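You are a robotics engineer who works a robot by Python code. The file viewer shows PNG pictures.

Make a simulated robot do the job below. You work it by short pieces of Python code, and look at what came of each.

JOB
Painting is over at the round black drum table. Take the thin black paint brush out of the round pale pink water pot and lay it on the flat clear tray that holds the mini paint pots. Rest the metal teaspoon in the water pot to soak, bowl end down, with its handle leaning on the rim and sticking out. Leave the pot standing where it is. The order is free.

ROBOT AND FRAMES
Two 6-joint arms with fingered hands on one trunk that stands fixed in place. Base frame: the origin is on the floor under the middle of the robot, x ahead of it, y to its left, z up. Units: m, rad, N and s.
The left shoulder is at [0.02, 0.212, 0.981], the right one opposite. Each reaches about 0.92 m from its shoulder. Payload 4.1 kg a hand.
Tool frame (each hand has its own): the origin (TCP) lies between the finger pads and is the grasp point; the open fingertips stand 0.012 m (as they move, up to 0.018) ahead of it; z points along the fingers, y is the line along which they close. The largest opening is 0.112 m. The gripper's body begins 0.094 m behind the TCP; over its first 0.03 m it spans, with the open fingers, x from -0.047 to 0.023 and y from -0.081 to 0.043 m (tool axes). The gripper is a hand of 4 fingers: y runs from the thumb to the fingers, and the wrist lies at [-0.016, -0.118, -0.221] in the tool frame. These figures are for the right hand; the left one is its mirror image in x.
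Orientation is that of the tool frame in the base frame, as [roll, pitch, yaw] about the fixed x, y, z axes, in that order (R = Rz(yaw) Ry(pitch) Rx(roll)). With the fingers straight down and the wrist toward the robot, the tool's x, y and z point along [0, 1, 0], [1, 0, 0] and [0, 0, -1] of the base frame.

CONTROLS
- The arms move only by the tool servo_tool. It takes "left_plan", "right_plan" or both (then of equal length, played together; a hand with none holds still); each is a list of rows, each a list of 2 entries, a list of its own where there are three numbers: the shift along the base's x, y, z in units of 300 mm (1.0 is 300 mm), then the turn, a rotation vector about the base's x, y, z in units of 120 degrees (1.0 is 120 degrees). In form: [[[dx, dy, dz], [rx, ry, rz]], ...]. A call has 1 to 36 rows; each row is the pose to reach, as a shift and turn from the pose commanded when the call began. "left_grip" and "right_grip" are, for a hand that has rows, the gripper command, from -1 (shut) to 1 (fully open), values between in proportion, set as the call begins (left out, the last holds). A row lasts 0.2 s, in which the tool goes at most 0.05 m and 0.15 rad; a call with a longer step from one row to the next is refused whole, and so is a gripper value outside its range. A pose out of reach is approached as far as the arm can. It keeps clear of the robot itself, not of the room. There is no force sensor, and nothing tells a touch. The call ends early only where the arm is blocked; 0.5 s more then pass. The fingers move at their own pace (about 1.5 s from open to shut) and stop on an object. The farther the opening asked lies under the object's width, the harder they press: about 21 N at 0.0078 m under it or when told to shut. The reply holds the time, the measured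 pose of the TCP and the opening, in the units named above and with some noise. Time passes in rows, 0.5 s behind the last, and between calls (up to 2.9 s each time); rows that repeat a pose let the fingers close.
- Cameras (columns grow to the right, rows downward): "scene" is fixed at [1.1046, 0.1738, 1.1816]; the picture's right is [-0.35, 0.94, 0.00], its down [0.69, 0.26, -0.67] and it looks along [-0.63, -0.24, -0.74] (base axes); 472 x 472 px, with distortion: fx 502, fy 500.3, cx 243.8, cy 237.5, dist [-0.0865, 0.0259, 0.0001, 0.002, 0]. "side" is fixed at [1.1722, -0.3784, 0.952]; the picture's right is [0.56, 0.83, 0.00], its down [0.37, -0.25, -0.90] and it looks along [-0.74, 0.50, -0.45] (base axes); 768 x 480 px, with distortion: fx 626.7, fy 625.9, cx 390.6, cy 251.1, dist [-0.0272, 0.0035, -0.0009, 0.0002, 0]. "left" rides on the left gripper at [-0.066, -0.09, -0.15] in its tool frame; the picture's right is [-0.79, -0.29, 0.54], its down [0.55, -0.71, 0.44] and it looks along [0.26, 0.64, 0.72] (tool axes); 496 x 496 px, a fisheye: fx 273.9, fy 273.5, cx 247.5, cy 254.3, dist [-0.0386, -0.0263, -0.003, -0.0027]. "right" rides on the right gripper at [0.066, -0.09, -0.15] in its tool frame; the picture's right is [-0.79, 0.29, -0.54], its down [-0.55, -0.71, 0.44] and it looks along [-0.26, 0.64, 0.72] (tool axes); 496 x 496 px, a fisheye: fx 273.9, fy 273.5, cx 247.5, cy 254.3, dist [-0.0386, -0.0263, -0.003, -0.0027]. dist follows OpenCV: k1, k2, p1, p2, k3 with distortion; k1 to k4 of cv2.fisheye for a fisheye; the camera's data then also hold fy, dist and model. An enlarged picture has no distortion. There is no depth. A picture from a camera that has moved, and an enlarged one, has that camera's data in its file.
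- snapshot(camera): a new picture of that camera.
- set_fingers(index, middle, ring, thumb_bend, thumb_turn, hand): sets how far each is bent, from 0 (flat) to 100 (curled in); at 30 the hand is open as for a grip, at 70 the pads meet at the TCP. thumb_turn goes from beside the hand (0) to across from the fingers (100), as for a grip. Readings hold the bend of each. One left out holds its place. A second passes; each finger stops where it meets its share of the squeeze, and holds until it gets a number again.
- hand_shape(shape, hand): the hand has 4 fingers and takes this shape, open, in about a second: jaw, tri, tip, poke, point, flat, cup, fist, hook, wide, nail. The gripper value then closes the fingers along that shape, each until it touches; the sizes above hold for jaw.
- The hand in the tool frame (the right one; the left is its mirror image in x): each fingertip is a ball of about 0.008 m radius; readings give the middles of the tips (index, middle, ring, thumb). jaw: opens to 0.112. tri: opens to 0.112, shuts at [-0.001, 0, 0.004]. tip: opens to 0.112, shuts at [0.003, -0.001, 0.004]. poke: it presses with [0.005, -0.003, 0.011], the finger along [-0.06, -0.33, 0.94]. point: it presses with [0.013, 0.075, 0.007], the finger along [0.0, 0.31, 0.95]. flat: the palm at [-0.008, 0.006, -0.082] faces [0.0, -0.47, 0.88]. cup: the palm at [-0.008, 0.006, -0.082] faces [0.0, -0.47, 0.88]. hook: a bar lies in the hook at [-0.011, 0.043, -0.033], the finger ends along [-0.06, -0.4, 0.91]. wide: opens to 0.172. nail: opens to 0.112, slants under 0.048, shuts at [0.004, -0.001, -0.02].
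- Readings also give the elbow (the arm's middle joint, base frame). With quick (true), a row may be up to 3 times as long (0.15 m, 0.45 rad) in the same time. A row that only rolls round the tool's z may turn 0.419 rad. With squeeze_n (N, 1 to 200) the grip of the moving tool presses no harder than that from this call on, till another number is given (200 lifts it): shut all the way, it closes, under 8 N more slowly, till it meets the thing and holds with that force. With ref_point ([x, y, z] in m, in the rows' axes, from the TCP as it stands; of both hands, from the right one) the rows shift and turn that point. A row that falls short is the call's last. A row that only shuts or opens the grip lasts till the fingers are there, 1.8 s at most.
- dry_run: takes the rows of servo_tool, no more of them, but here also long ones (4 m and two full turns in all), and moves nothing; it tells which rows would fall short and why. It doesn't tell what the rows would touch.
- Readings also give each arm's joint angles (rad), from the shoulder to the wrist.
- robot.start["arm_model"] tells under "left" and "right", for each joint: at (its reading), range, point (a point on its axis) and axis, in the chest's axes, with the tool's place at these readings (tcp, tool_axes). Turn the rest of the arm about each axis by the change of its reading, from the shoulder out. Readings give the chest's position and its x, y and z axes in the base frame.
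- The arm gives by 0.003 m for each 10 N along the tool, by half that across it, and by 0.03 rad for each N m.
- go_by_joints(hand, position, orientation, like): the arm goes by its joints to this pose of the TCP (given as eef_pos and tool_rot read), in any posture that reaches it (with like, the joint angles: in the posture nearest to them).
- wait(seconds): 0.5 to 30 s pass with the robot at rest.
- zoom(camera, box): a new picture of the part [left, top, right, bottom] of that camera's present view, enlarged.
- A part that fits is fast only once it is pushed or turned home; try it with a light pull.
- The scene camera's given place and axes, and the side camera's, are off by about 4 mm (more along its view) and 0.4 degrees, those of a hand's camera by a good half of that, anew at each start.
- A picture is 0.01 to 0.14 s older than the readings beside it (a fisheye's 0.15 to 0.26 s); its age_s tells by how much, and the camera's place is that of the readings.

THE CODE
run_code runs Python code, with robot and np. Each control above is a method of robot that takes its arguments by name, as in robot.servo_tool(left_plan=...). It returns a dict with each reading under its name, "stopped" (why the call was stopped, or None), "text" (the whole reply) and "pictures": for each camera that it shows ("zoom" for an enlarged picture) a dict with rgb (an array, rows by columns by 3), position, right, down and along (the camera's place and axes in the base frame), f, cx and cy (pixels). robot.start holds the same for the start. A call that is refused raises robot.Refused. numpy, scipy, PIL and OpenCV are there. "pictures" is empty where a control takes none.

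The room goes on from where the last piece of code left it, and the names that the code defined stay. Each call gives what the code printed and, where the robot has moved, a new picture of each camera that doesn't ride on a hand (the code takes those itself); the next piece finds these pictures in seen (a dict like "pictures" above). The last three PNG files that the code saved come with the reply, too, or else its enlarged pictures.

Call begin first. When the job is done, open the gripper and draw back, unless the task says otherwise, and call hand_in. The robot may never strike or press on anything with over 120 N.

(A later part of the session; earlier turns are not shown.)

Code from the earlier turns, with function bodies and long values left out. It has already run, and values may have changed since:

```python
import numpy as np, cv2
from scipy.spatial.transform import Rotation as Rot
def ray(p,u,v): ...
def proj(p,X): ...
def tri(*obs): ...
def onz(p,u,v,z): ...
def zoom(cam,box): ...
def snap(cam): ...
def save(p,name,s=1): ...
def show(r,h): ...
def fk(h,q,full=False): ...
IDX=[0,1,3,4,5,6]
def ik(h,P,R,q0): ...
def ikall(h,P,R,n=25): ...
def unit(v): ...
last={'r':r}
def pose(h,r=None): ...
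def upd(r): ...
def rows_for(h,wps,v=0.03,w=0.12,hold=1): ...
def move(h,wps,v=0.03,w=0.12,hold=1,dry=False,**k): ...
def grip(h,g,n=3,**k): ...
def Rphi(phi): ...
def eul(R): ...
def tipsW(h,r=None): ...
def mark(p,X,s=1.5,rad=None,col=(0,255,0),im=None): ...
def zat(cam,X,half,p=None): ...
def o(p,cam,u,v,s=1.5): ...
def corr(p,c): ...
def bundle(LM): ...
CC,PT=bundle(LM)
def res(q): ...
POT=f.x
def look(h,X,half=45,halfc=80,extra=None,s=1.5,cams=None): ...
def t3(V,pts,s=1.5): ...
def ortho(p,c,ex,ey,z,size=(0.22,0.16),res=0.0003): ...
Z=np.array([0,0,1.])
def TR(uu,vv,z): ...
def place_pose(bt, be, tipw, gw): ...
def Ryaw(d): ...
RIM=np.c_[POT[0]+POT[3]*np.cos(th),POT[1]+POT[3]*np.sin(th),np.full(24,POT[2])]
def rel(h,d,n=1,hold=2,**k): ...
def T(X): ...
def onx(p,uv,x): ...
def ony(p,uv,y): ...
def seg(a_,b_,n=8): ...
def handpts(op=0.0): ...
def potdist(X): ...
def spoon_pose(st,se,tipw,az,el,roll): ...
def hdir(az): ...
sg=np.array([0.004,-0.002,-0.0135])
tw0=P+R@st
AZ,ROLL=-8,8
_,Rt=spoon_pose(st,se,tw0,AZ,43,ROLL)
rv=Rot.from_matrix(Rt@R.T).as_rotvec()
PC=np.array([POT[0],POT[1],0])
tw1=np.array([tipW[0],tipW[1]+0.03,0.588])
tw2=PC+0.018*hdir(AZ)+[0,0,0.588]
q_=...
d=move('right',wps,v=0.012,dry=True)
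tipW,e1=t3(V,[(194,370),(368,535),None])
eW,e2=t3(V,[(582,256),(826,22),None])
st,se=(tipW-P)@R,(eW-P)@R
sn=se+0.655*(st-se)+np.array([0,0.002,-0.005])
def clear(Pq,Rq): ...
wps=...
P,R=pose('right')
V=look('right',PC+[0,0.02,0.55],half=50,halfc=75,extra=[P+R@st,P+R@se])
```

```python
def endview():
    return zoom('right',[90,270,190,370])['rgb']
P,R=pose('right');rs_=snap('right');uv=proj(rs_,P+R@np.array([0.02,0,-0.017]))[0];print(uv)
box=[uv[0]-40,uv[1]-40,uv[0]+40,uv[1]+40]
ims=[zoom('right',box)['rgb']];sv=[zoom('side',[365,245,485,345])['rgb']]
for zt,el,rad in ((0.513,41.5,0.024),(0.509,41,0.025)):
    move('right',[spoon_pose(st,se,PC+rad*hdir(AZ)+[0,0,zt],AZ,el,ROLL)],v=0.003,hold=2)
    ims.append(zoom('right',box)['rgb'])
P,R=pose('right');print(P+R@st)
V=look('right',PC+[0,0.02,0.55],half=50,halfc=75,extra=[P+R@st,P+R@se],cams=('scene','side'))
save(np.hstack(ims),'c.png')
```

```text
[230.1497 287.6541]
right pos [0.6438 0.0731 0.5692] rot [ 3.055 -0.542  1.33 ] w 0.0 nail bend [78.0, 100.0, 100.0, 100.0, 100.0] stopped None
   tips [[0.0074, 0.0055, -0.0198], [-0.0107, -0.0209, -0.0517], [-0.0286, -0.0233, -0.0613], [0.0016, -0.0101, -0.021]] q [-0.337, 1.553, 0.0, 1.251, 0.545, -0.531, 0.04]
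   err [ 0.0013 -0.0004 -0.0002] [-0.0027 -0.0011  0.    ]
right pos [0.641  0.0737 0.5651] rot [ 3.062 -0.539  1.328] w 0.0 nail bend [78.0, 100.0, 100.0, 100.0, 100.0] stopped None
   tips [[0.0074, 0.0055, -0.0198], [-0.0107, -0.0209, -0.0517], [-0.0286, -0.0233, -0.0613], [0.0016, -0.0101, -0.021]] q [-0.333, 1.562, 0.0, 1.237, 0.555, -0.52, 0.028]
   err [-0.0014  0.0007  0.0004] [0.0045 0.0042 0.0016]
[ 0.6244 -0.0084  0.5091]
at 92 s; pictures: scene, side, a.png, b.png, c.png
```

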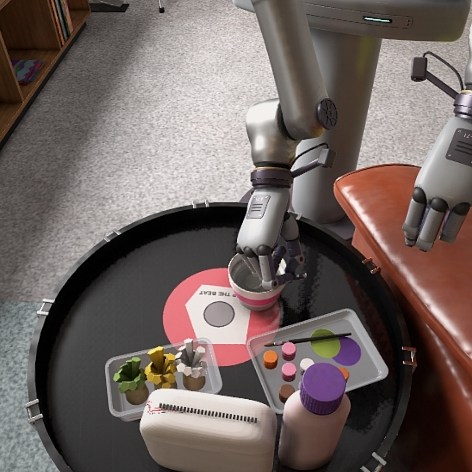

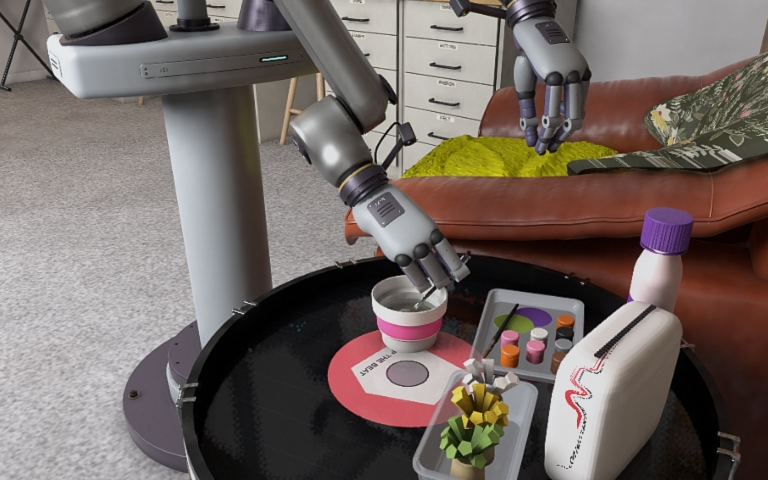

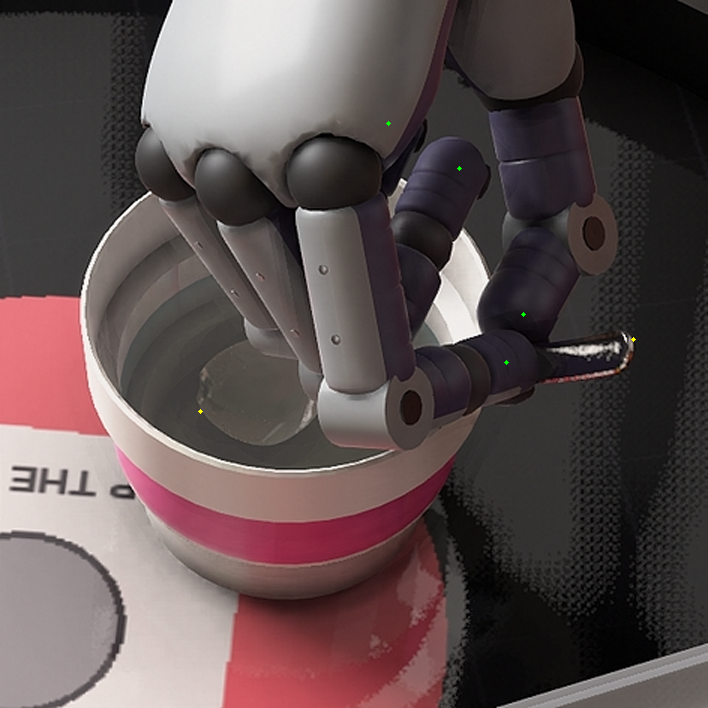

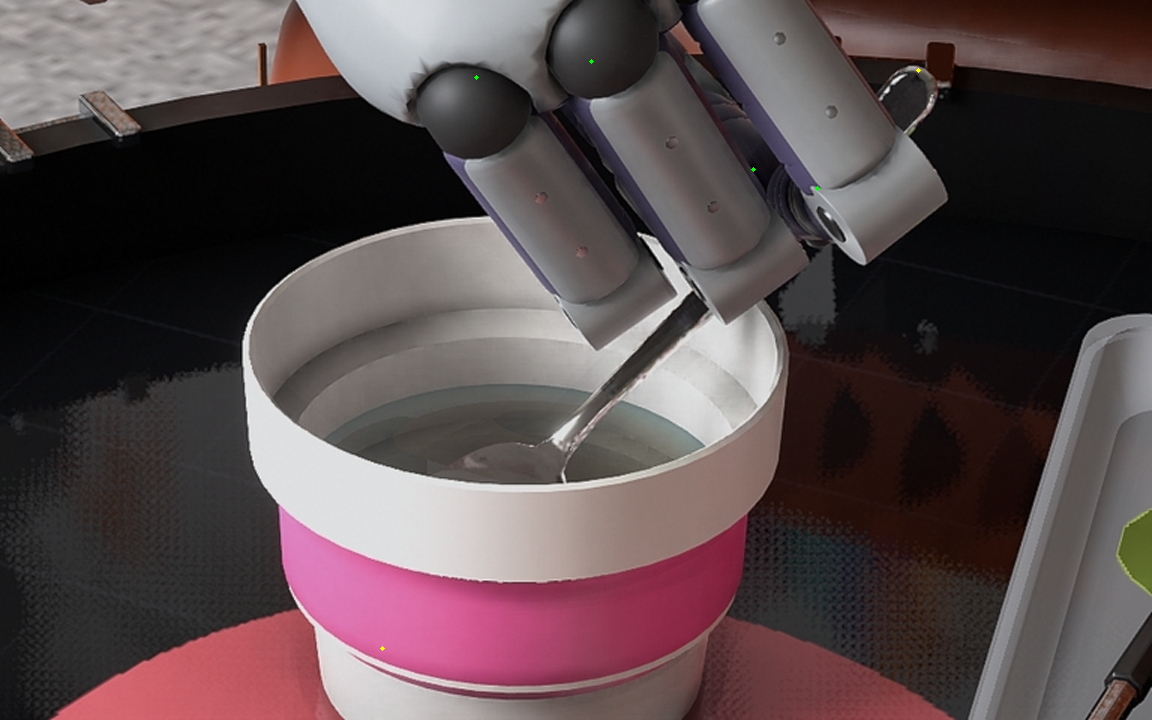

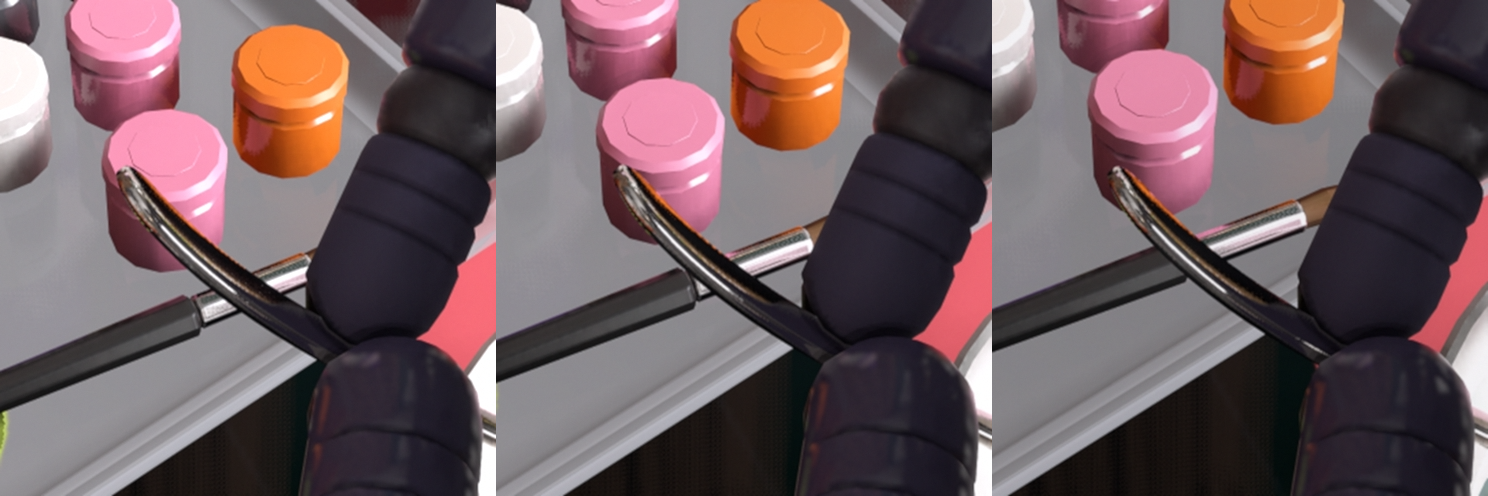

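```python
ims=[ims[-1]]
rel('right',[0.0005,-0.001,-0.0035],2,hold=2);ims.append(zoom('right',box)['rgb'])
P,R=pose('right');print(P+R@st,clear(P,R))
V=look('right',PC+[0,0.02,0.55],half=50,halfc=75,extra=[P+R@st,P+R@se],cams=('scene','side'))
lz=zoom('left',[395,170,470,245])
save(np.hstack(ims+[lz['rgb']]),'c.png')
```

```text
right pos [0.6429 0.0721 0.5611] rot [ 3.062 -0.539  1.328] w 0.0 nail bend [78.0, 100.0, 100.0, 100.0, 100.0] stopped None
   tips [[0.0074, 0.0055, -0.0198], [-0.0107, -0.0209, -0.0517], [-0.0286, -0.0233, -0.0613], [0.0016, -0.0101, -0.021]] q [-0.33, 1.569, 0.0, 1.232, 0.548, -0.52, 0.031]
[ 0.6263 -0.01    0.5051] ({'index': 9.4, 'middle': 10.5, 'ring': 14.9, 'thumb': 5.1}, np.float64(2.1))
at 93 s; pictures: scene, side, a.png, b.png, c.png
```

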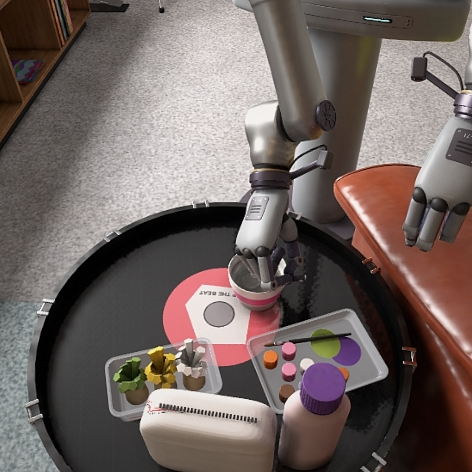

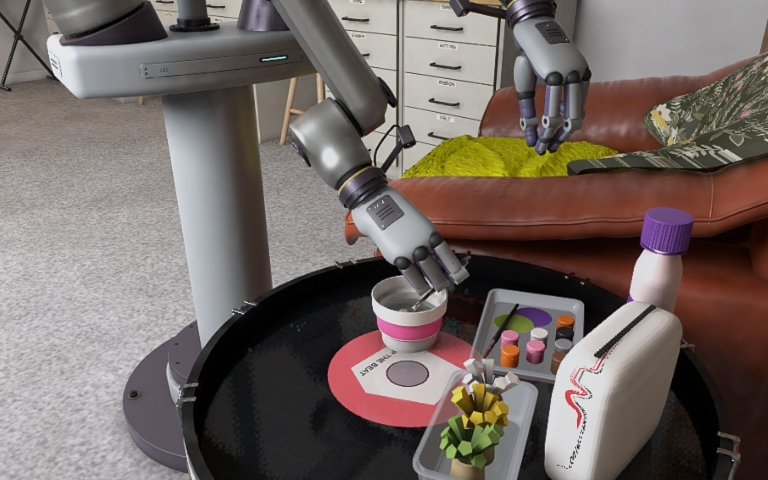

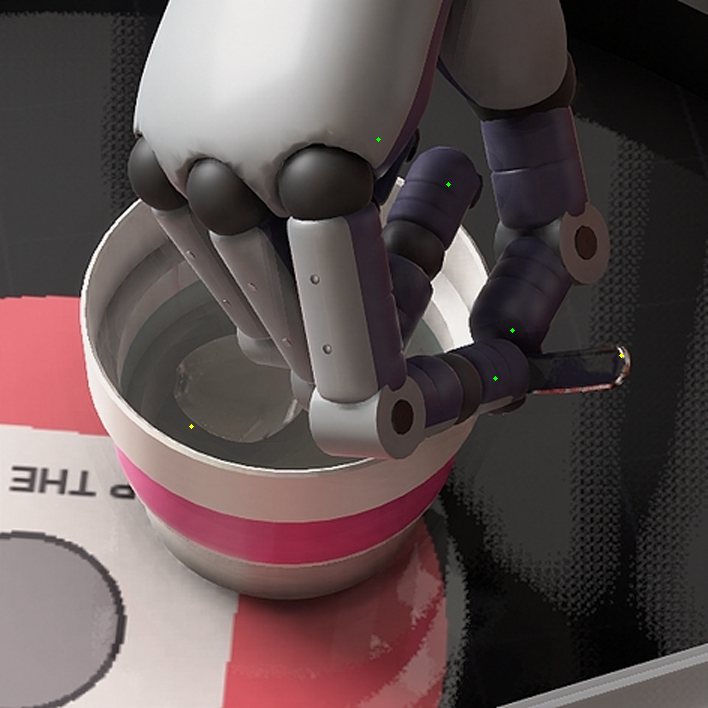

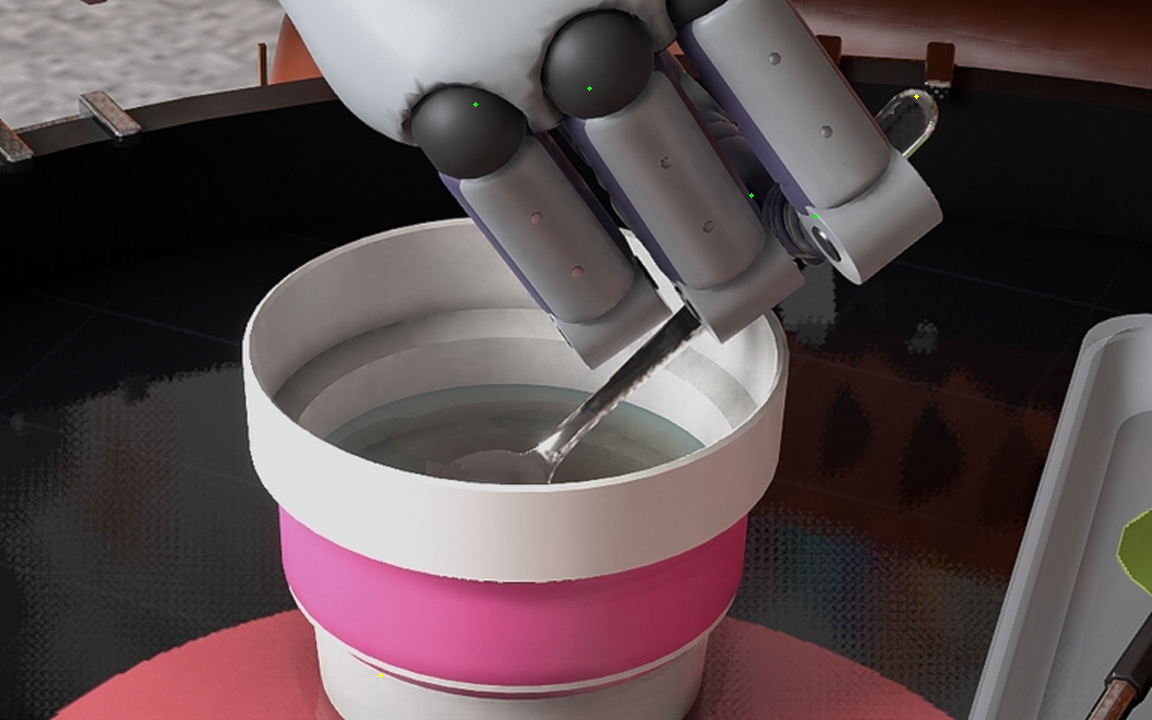

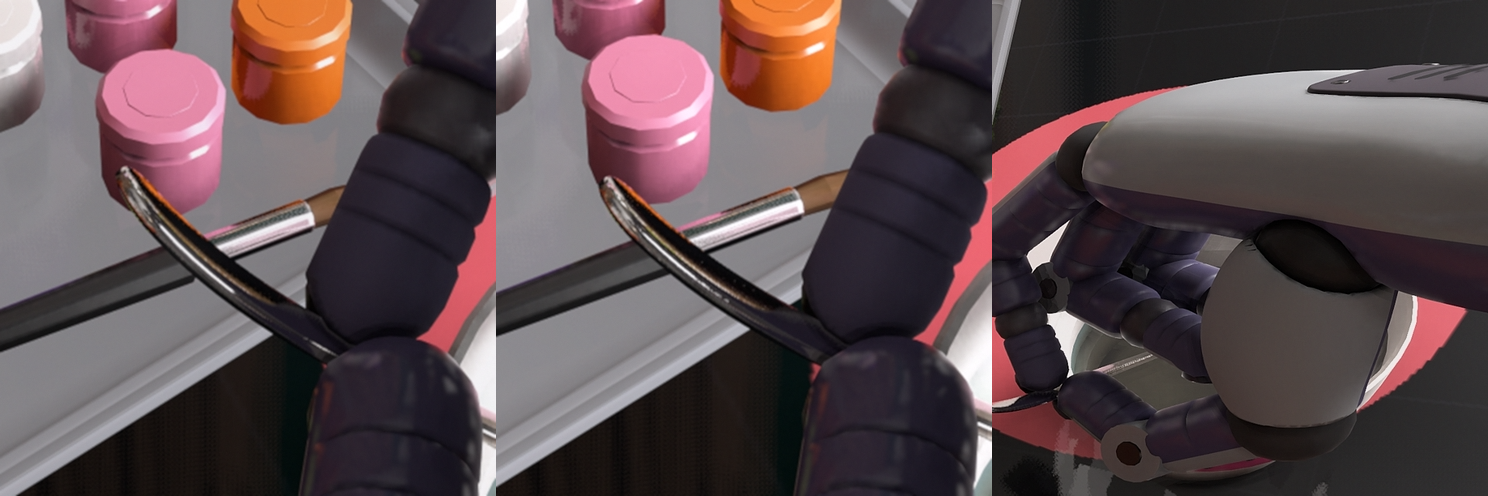

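```python
grip('right',-0.64,6)
V=look('right',PC+[0,0.02,0.55],half=50,halfc=75,cams=('scene','side'))
save(zoom('right',box),'c.png')
```

```text
right pos [0.6428 0.0722 0.5609] rot [ 3.062 -0.539  1.328] w 0.0197 nail bend [73.0, 91.0, 94.0, 50.0, 100.0] stopped None
   tips [[0.0079, 0.0169, -0.0194], [-0.0113, -0.0162, -0.0351], [-0.0269, -0.0223, -0.0448], [0.001, -0.0188, -0.0208]] q [-0.33, 1.571, 0.0, 1.23, 0.548, -0.52, 0.031]
at 95 s; pictures: scene, side, a.png, b.png, c.png
```

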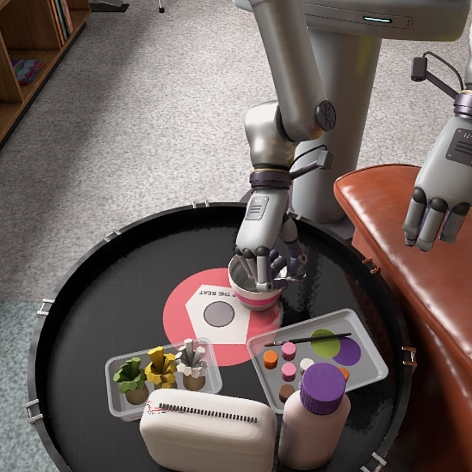

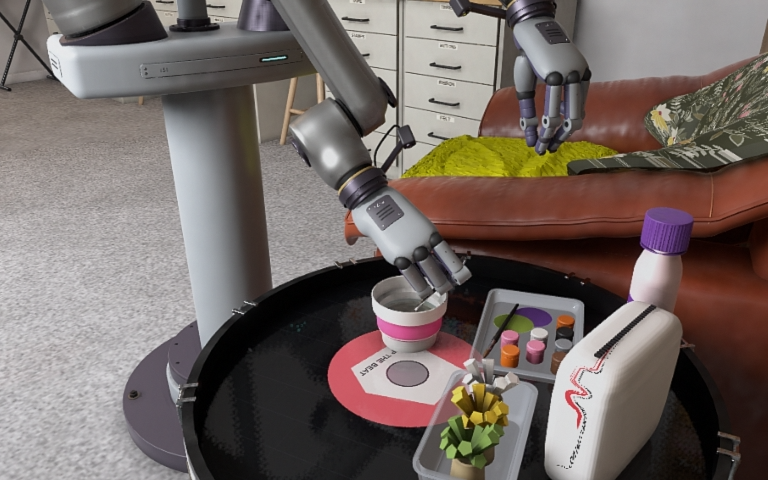

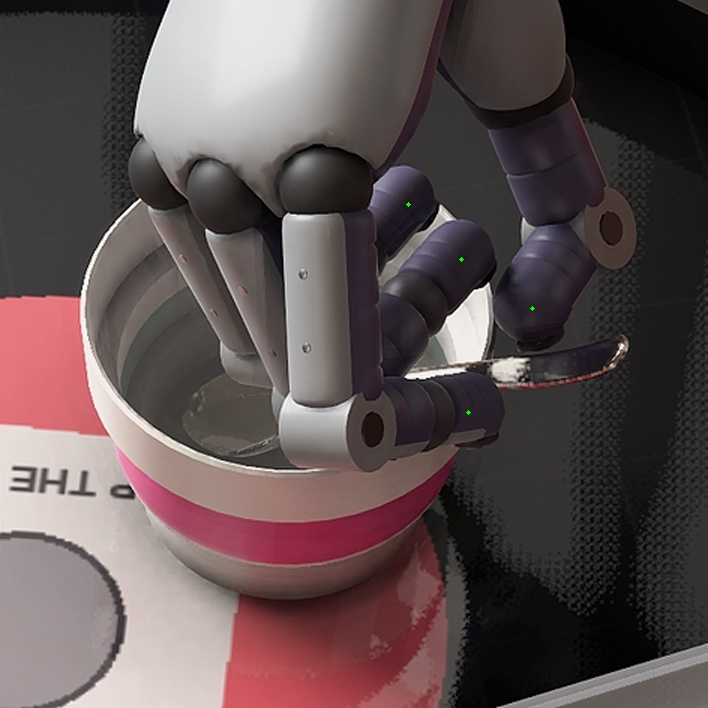

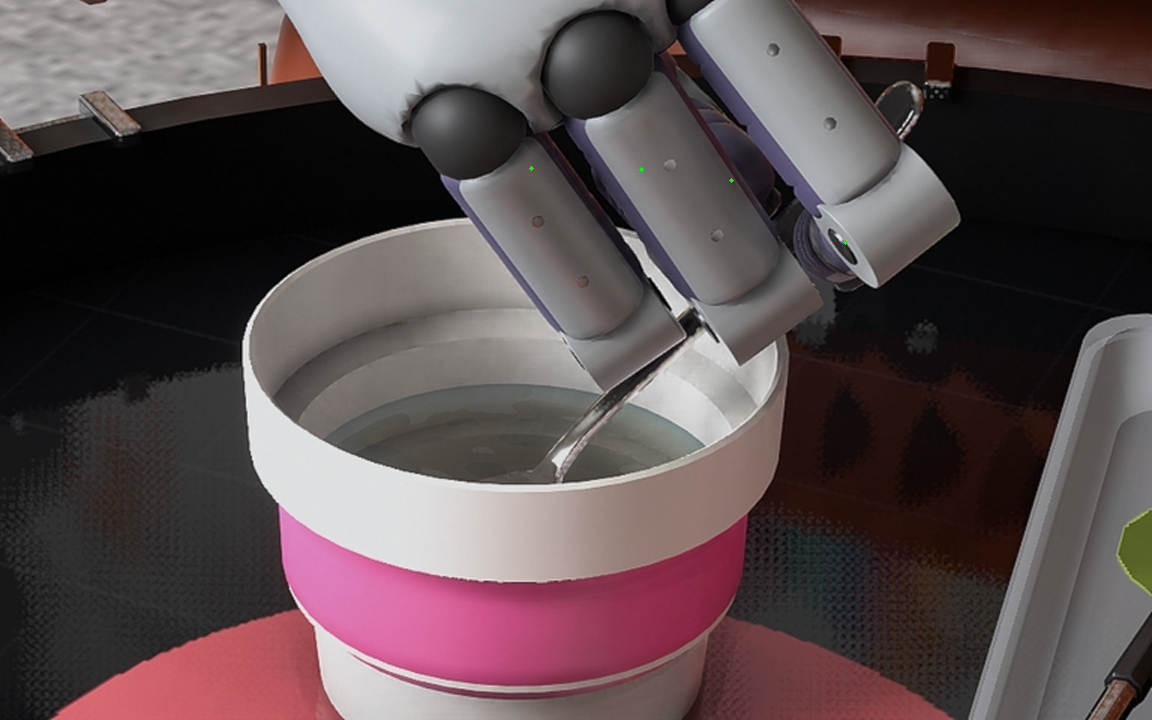

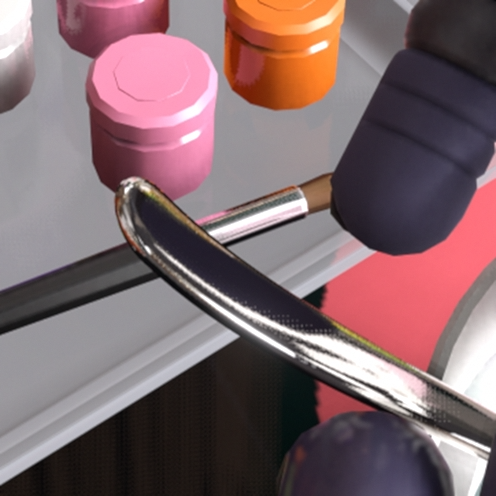

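```python
P,R=pose('right')
back=unit(-R[:,2]+0.5*Z)
move('right',[(P+0.04*back,None)],v=0.006,hold=1)
move('right',[(P+0.14*back,None),([0.60,-0.19,0.74],Ryaw(-8))],v=0.03,w=0.1,hold=2)
upd(robot.hand_shape(shape='jaw',hand='right'))
upd(robot.hand_shape(shape='jaw',hand='left'))
r=upd(robot.wait(seconds=3));show(r,'left');show(r,'right')
F1=corr(zoom('scene',[215,230,395,410]),CC['scene']);F2=corr(zoom('side',[355,240,595,390]),CC['side'])
F3=corr(zat('right',[0.66,0.06,0.54],75),CC['right'])
save(F1,'a.png',1.8);save(mark(F2,RIM),'b.png');save(F3,'c.png',1.5)
```

```text
right pos [0.6361 0.06   0.5994] rot [ 3.062 -0.539  1.328] w 0.0197 nail bend [73.0, 91.0, 94.0, 50.0, 100.0] stopped None
   tips [[0.0079, 0.0169, -0.0194], [-0.0113, -0.0162, -0.0351], [-0.0269, -0.0223, -0.0448], [0.001, -0.0188, -0.0208]] q [-0.337, 1.456, 0.0, 1.381, 0.529, -0.55, 0.061]
   err [-0.0012  0.001   0.0011] None
right pos [ 0.5994 -0.1915  0.7376] rot [3.139 0.003 1.434] w 0.0197 nail bend [73.0, 91.0, 94.0, 50.0, 100.0] stopped None
   tips [[0.0079, 0.0169, -0.0194], [-0.0113, -0.0162, -0.0351], [-0.0269, -0.0223, -0.0448], [0.001, -0.0188, -0.0208]] q [-0.035, 0.874, 0.0, 1.607, 1.517, -0.382, -1.597]
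   err [-0.0006 -0.0015 -0.0024] [-0.0033 -0.0022  0.0028]
left pos [0.62   0.2293 0.7215] rot [-3.122 -0.01   1.405] w 0.1073 jaw bend [30.0, 30.0, 30.0, 33.0, 97.0] stopped None
   tips [[-0.0116, 0.0623, 0.004], [0.0107, 0.0641, 0.0048], [0.0351, 0.0641, 0.0006], [0.0, -0.0639, 0.0012]] q [0.243, 0.888, 0.0, 1.766, -2.857, 0.178, 2.321]
right pos [ 0.5995 -0.1915  0.7377] rot [3.139 0.003 1.434] w 0.1061 jaw bend [30.0, 30.0, 30.0, 34.0, 97.0] stopped None
   tips [[0.0125, 0.0625, 0.0042], [-0.0109, 0.0638, 0.0046], [-0.034, 0.064, 0.001], [0.0006, -0.0635, 0.0014]] q [-0.035, 0.874, 0.0, 1.607, 1.517, -0.38, -1.597]
at 105 s; pictures: scene, side, a.png, b.png, c.png
```

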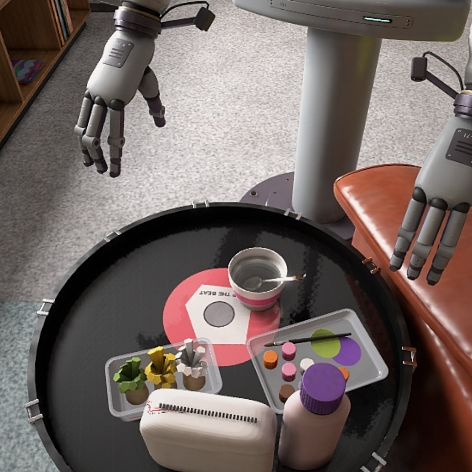

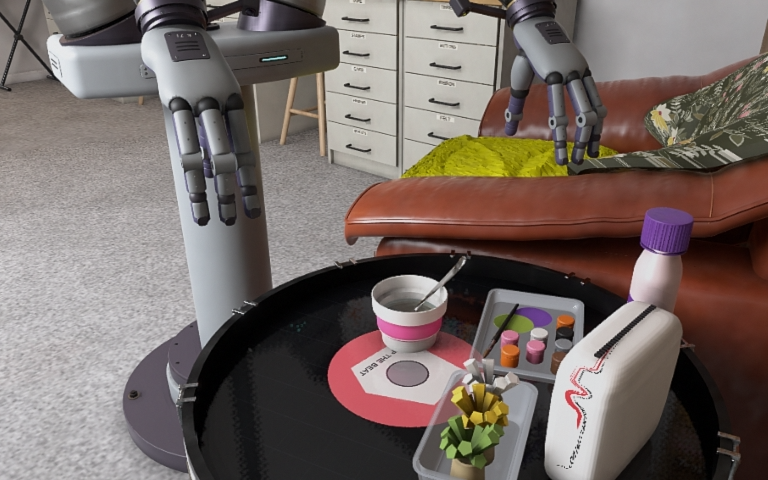

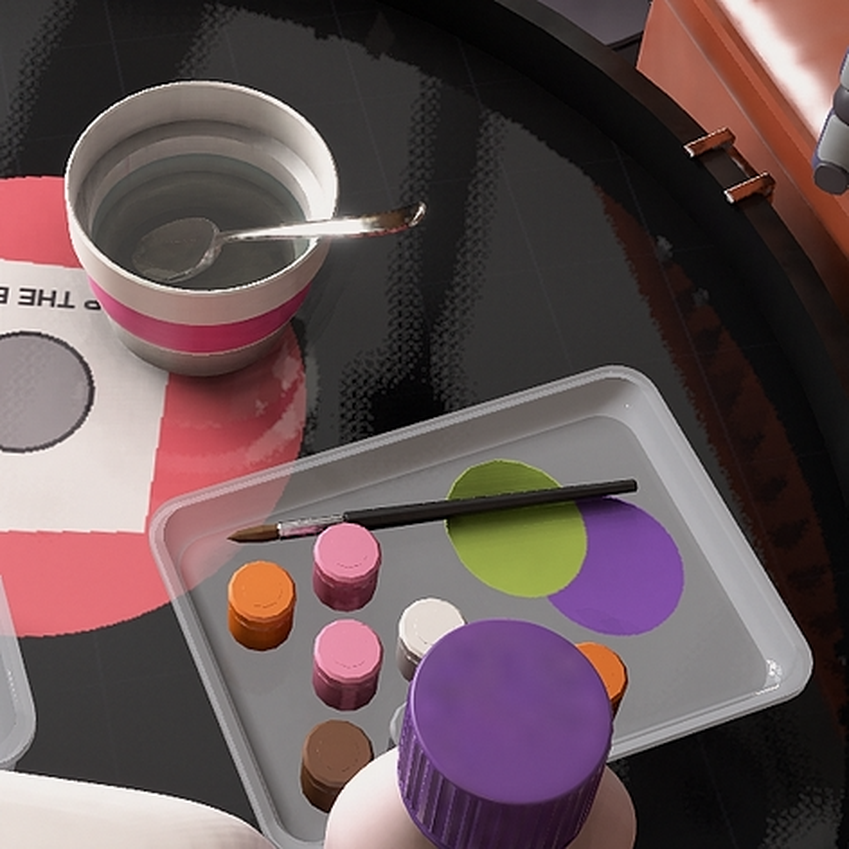

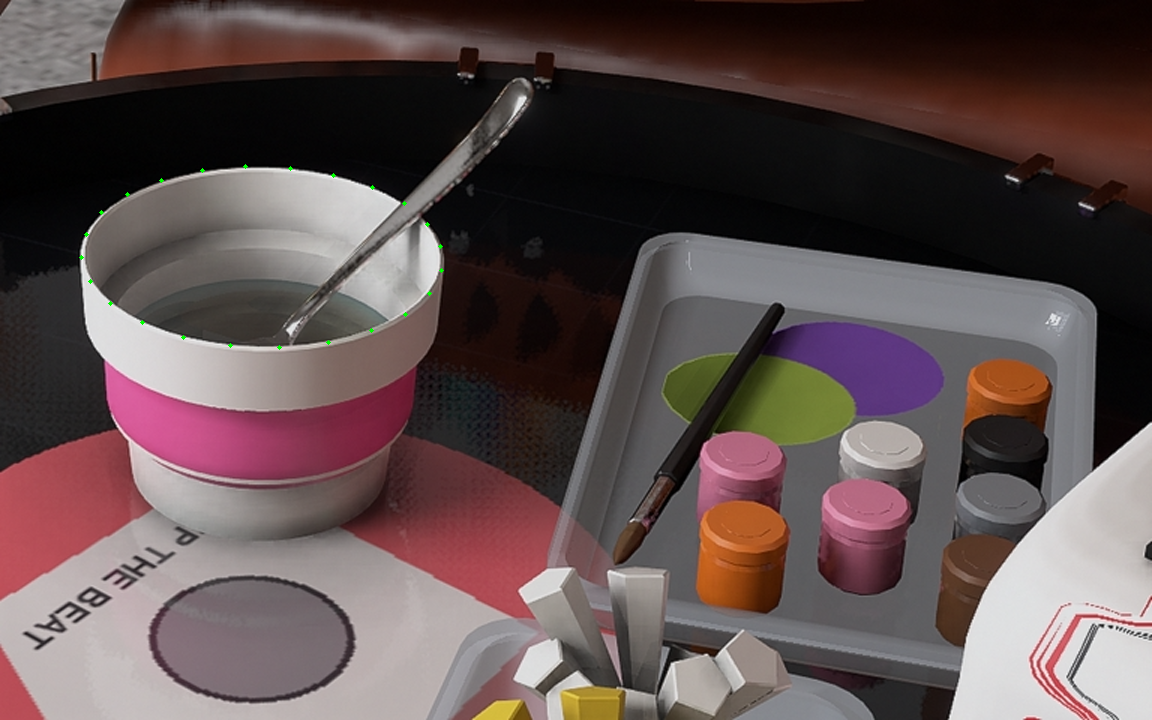

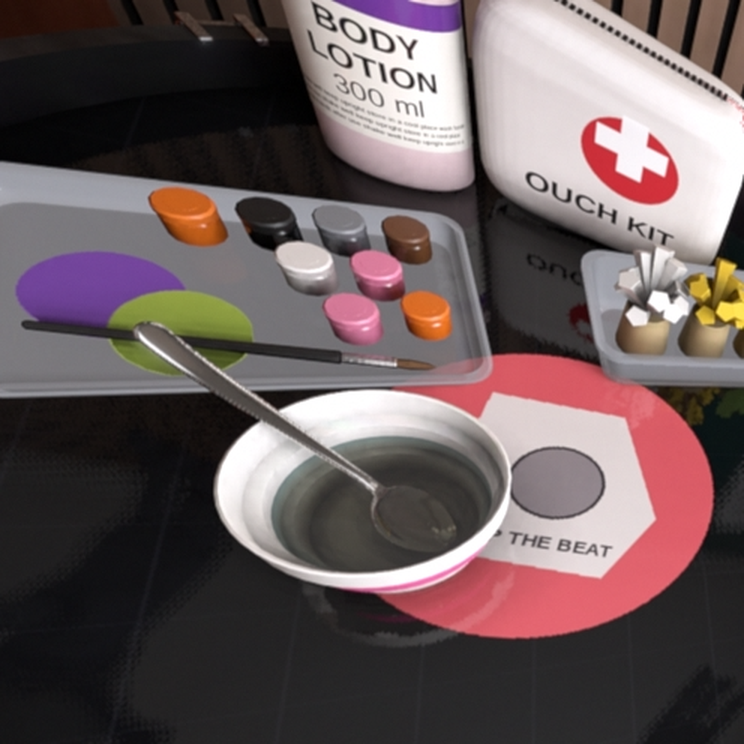

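Request:
hand_in()

```text
Handed in.
```

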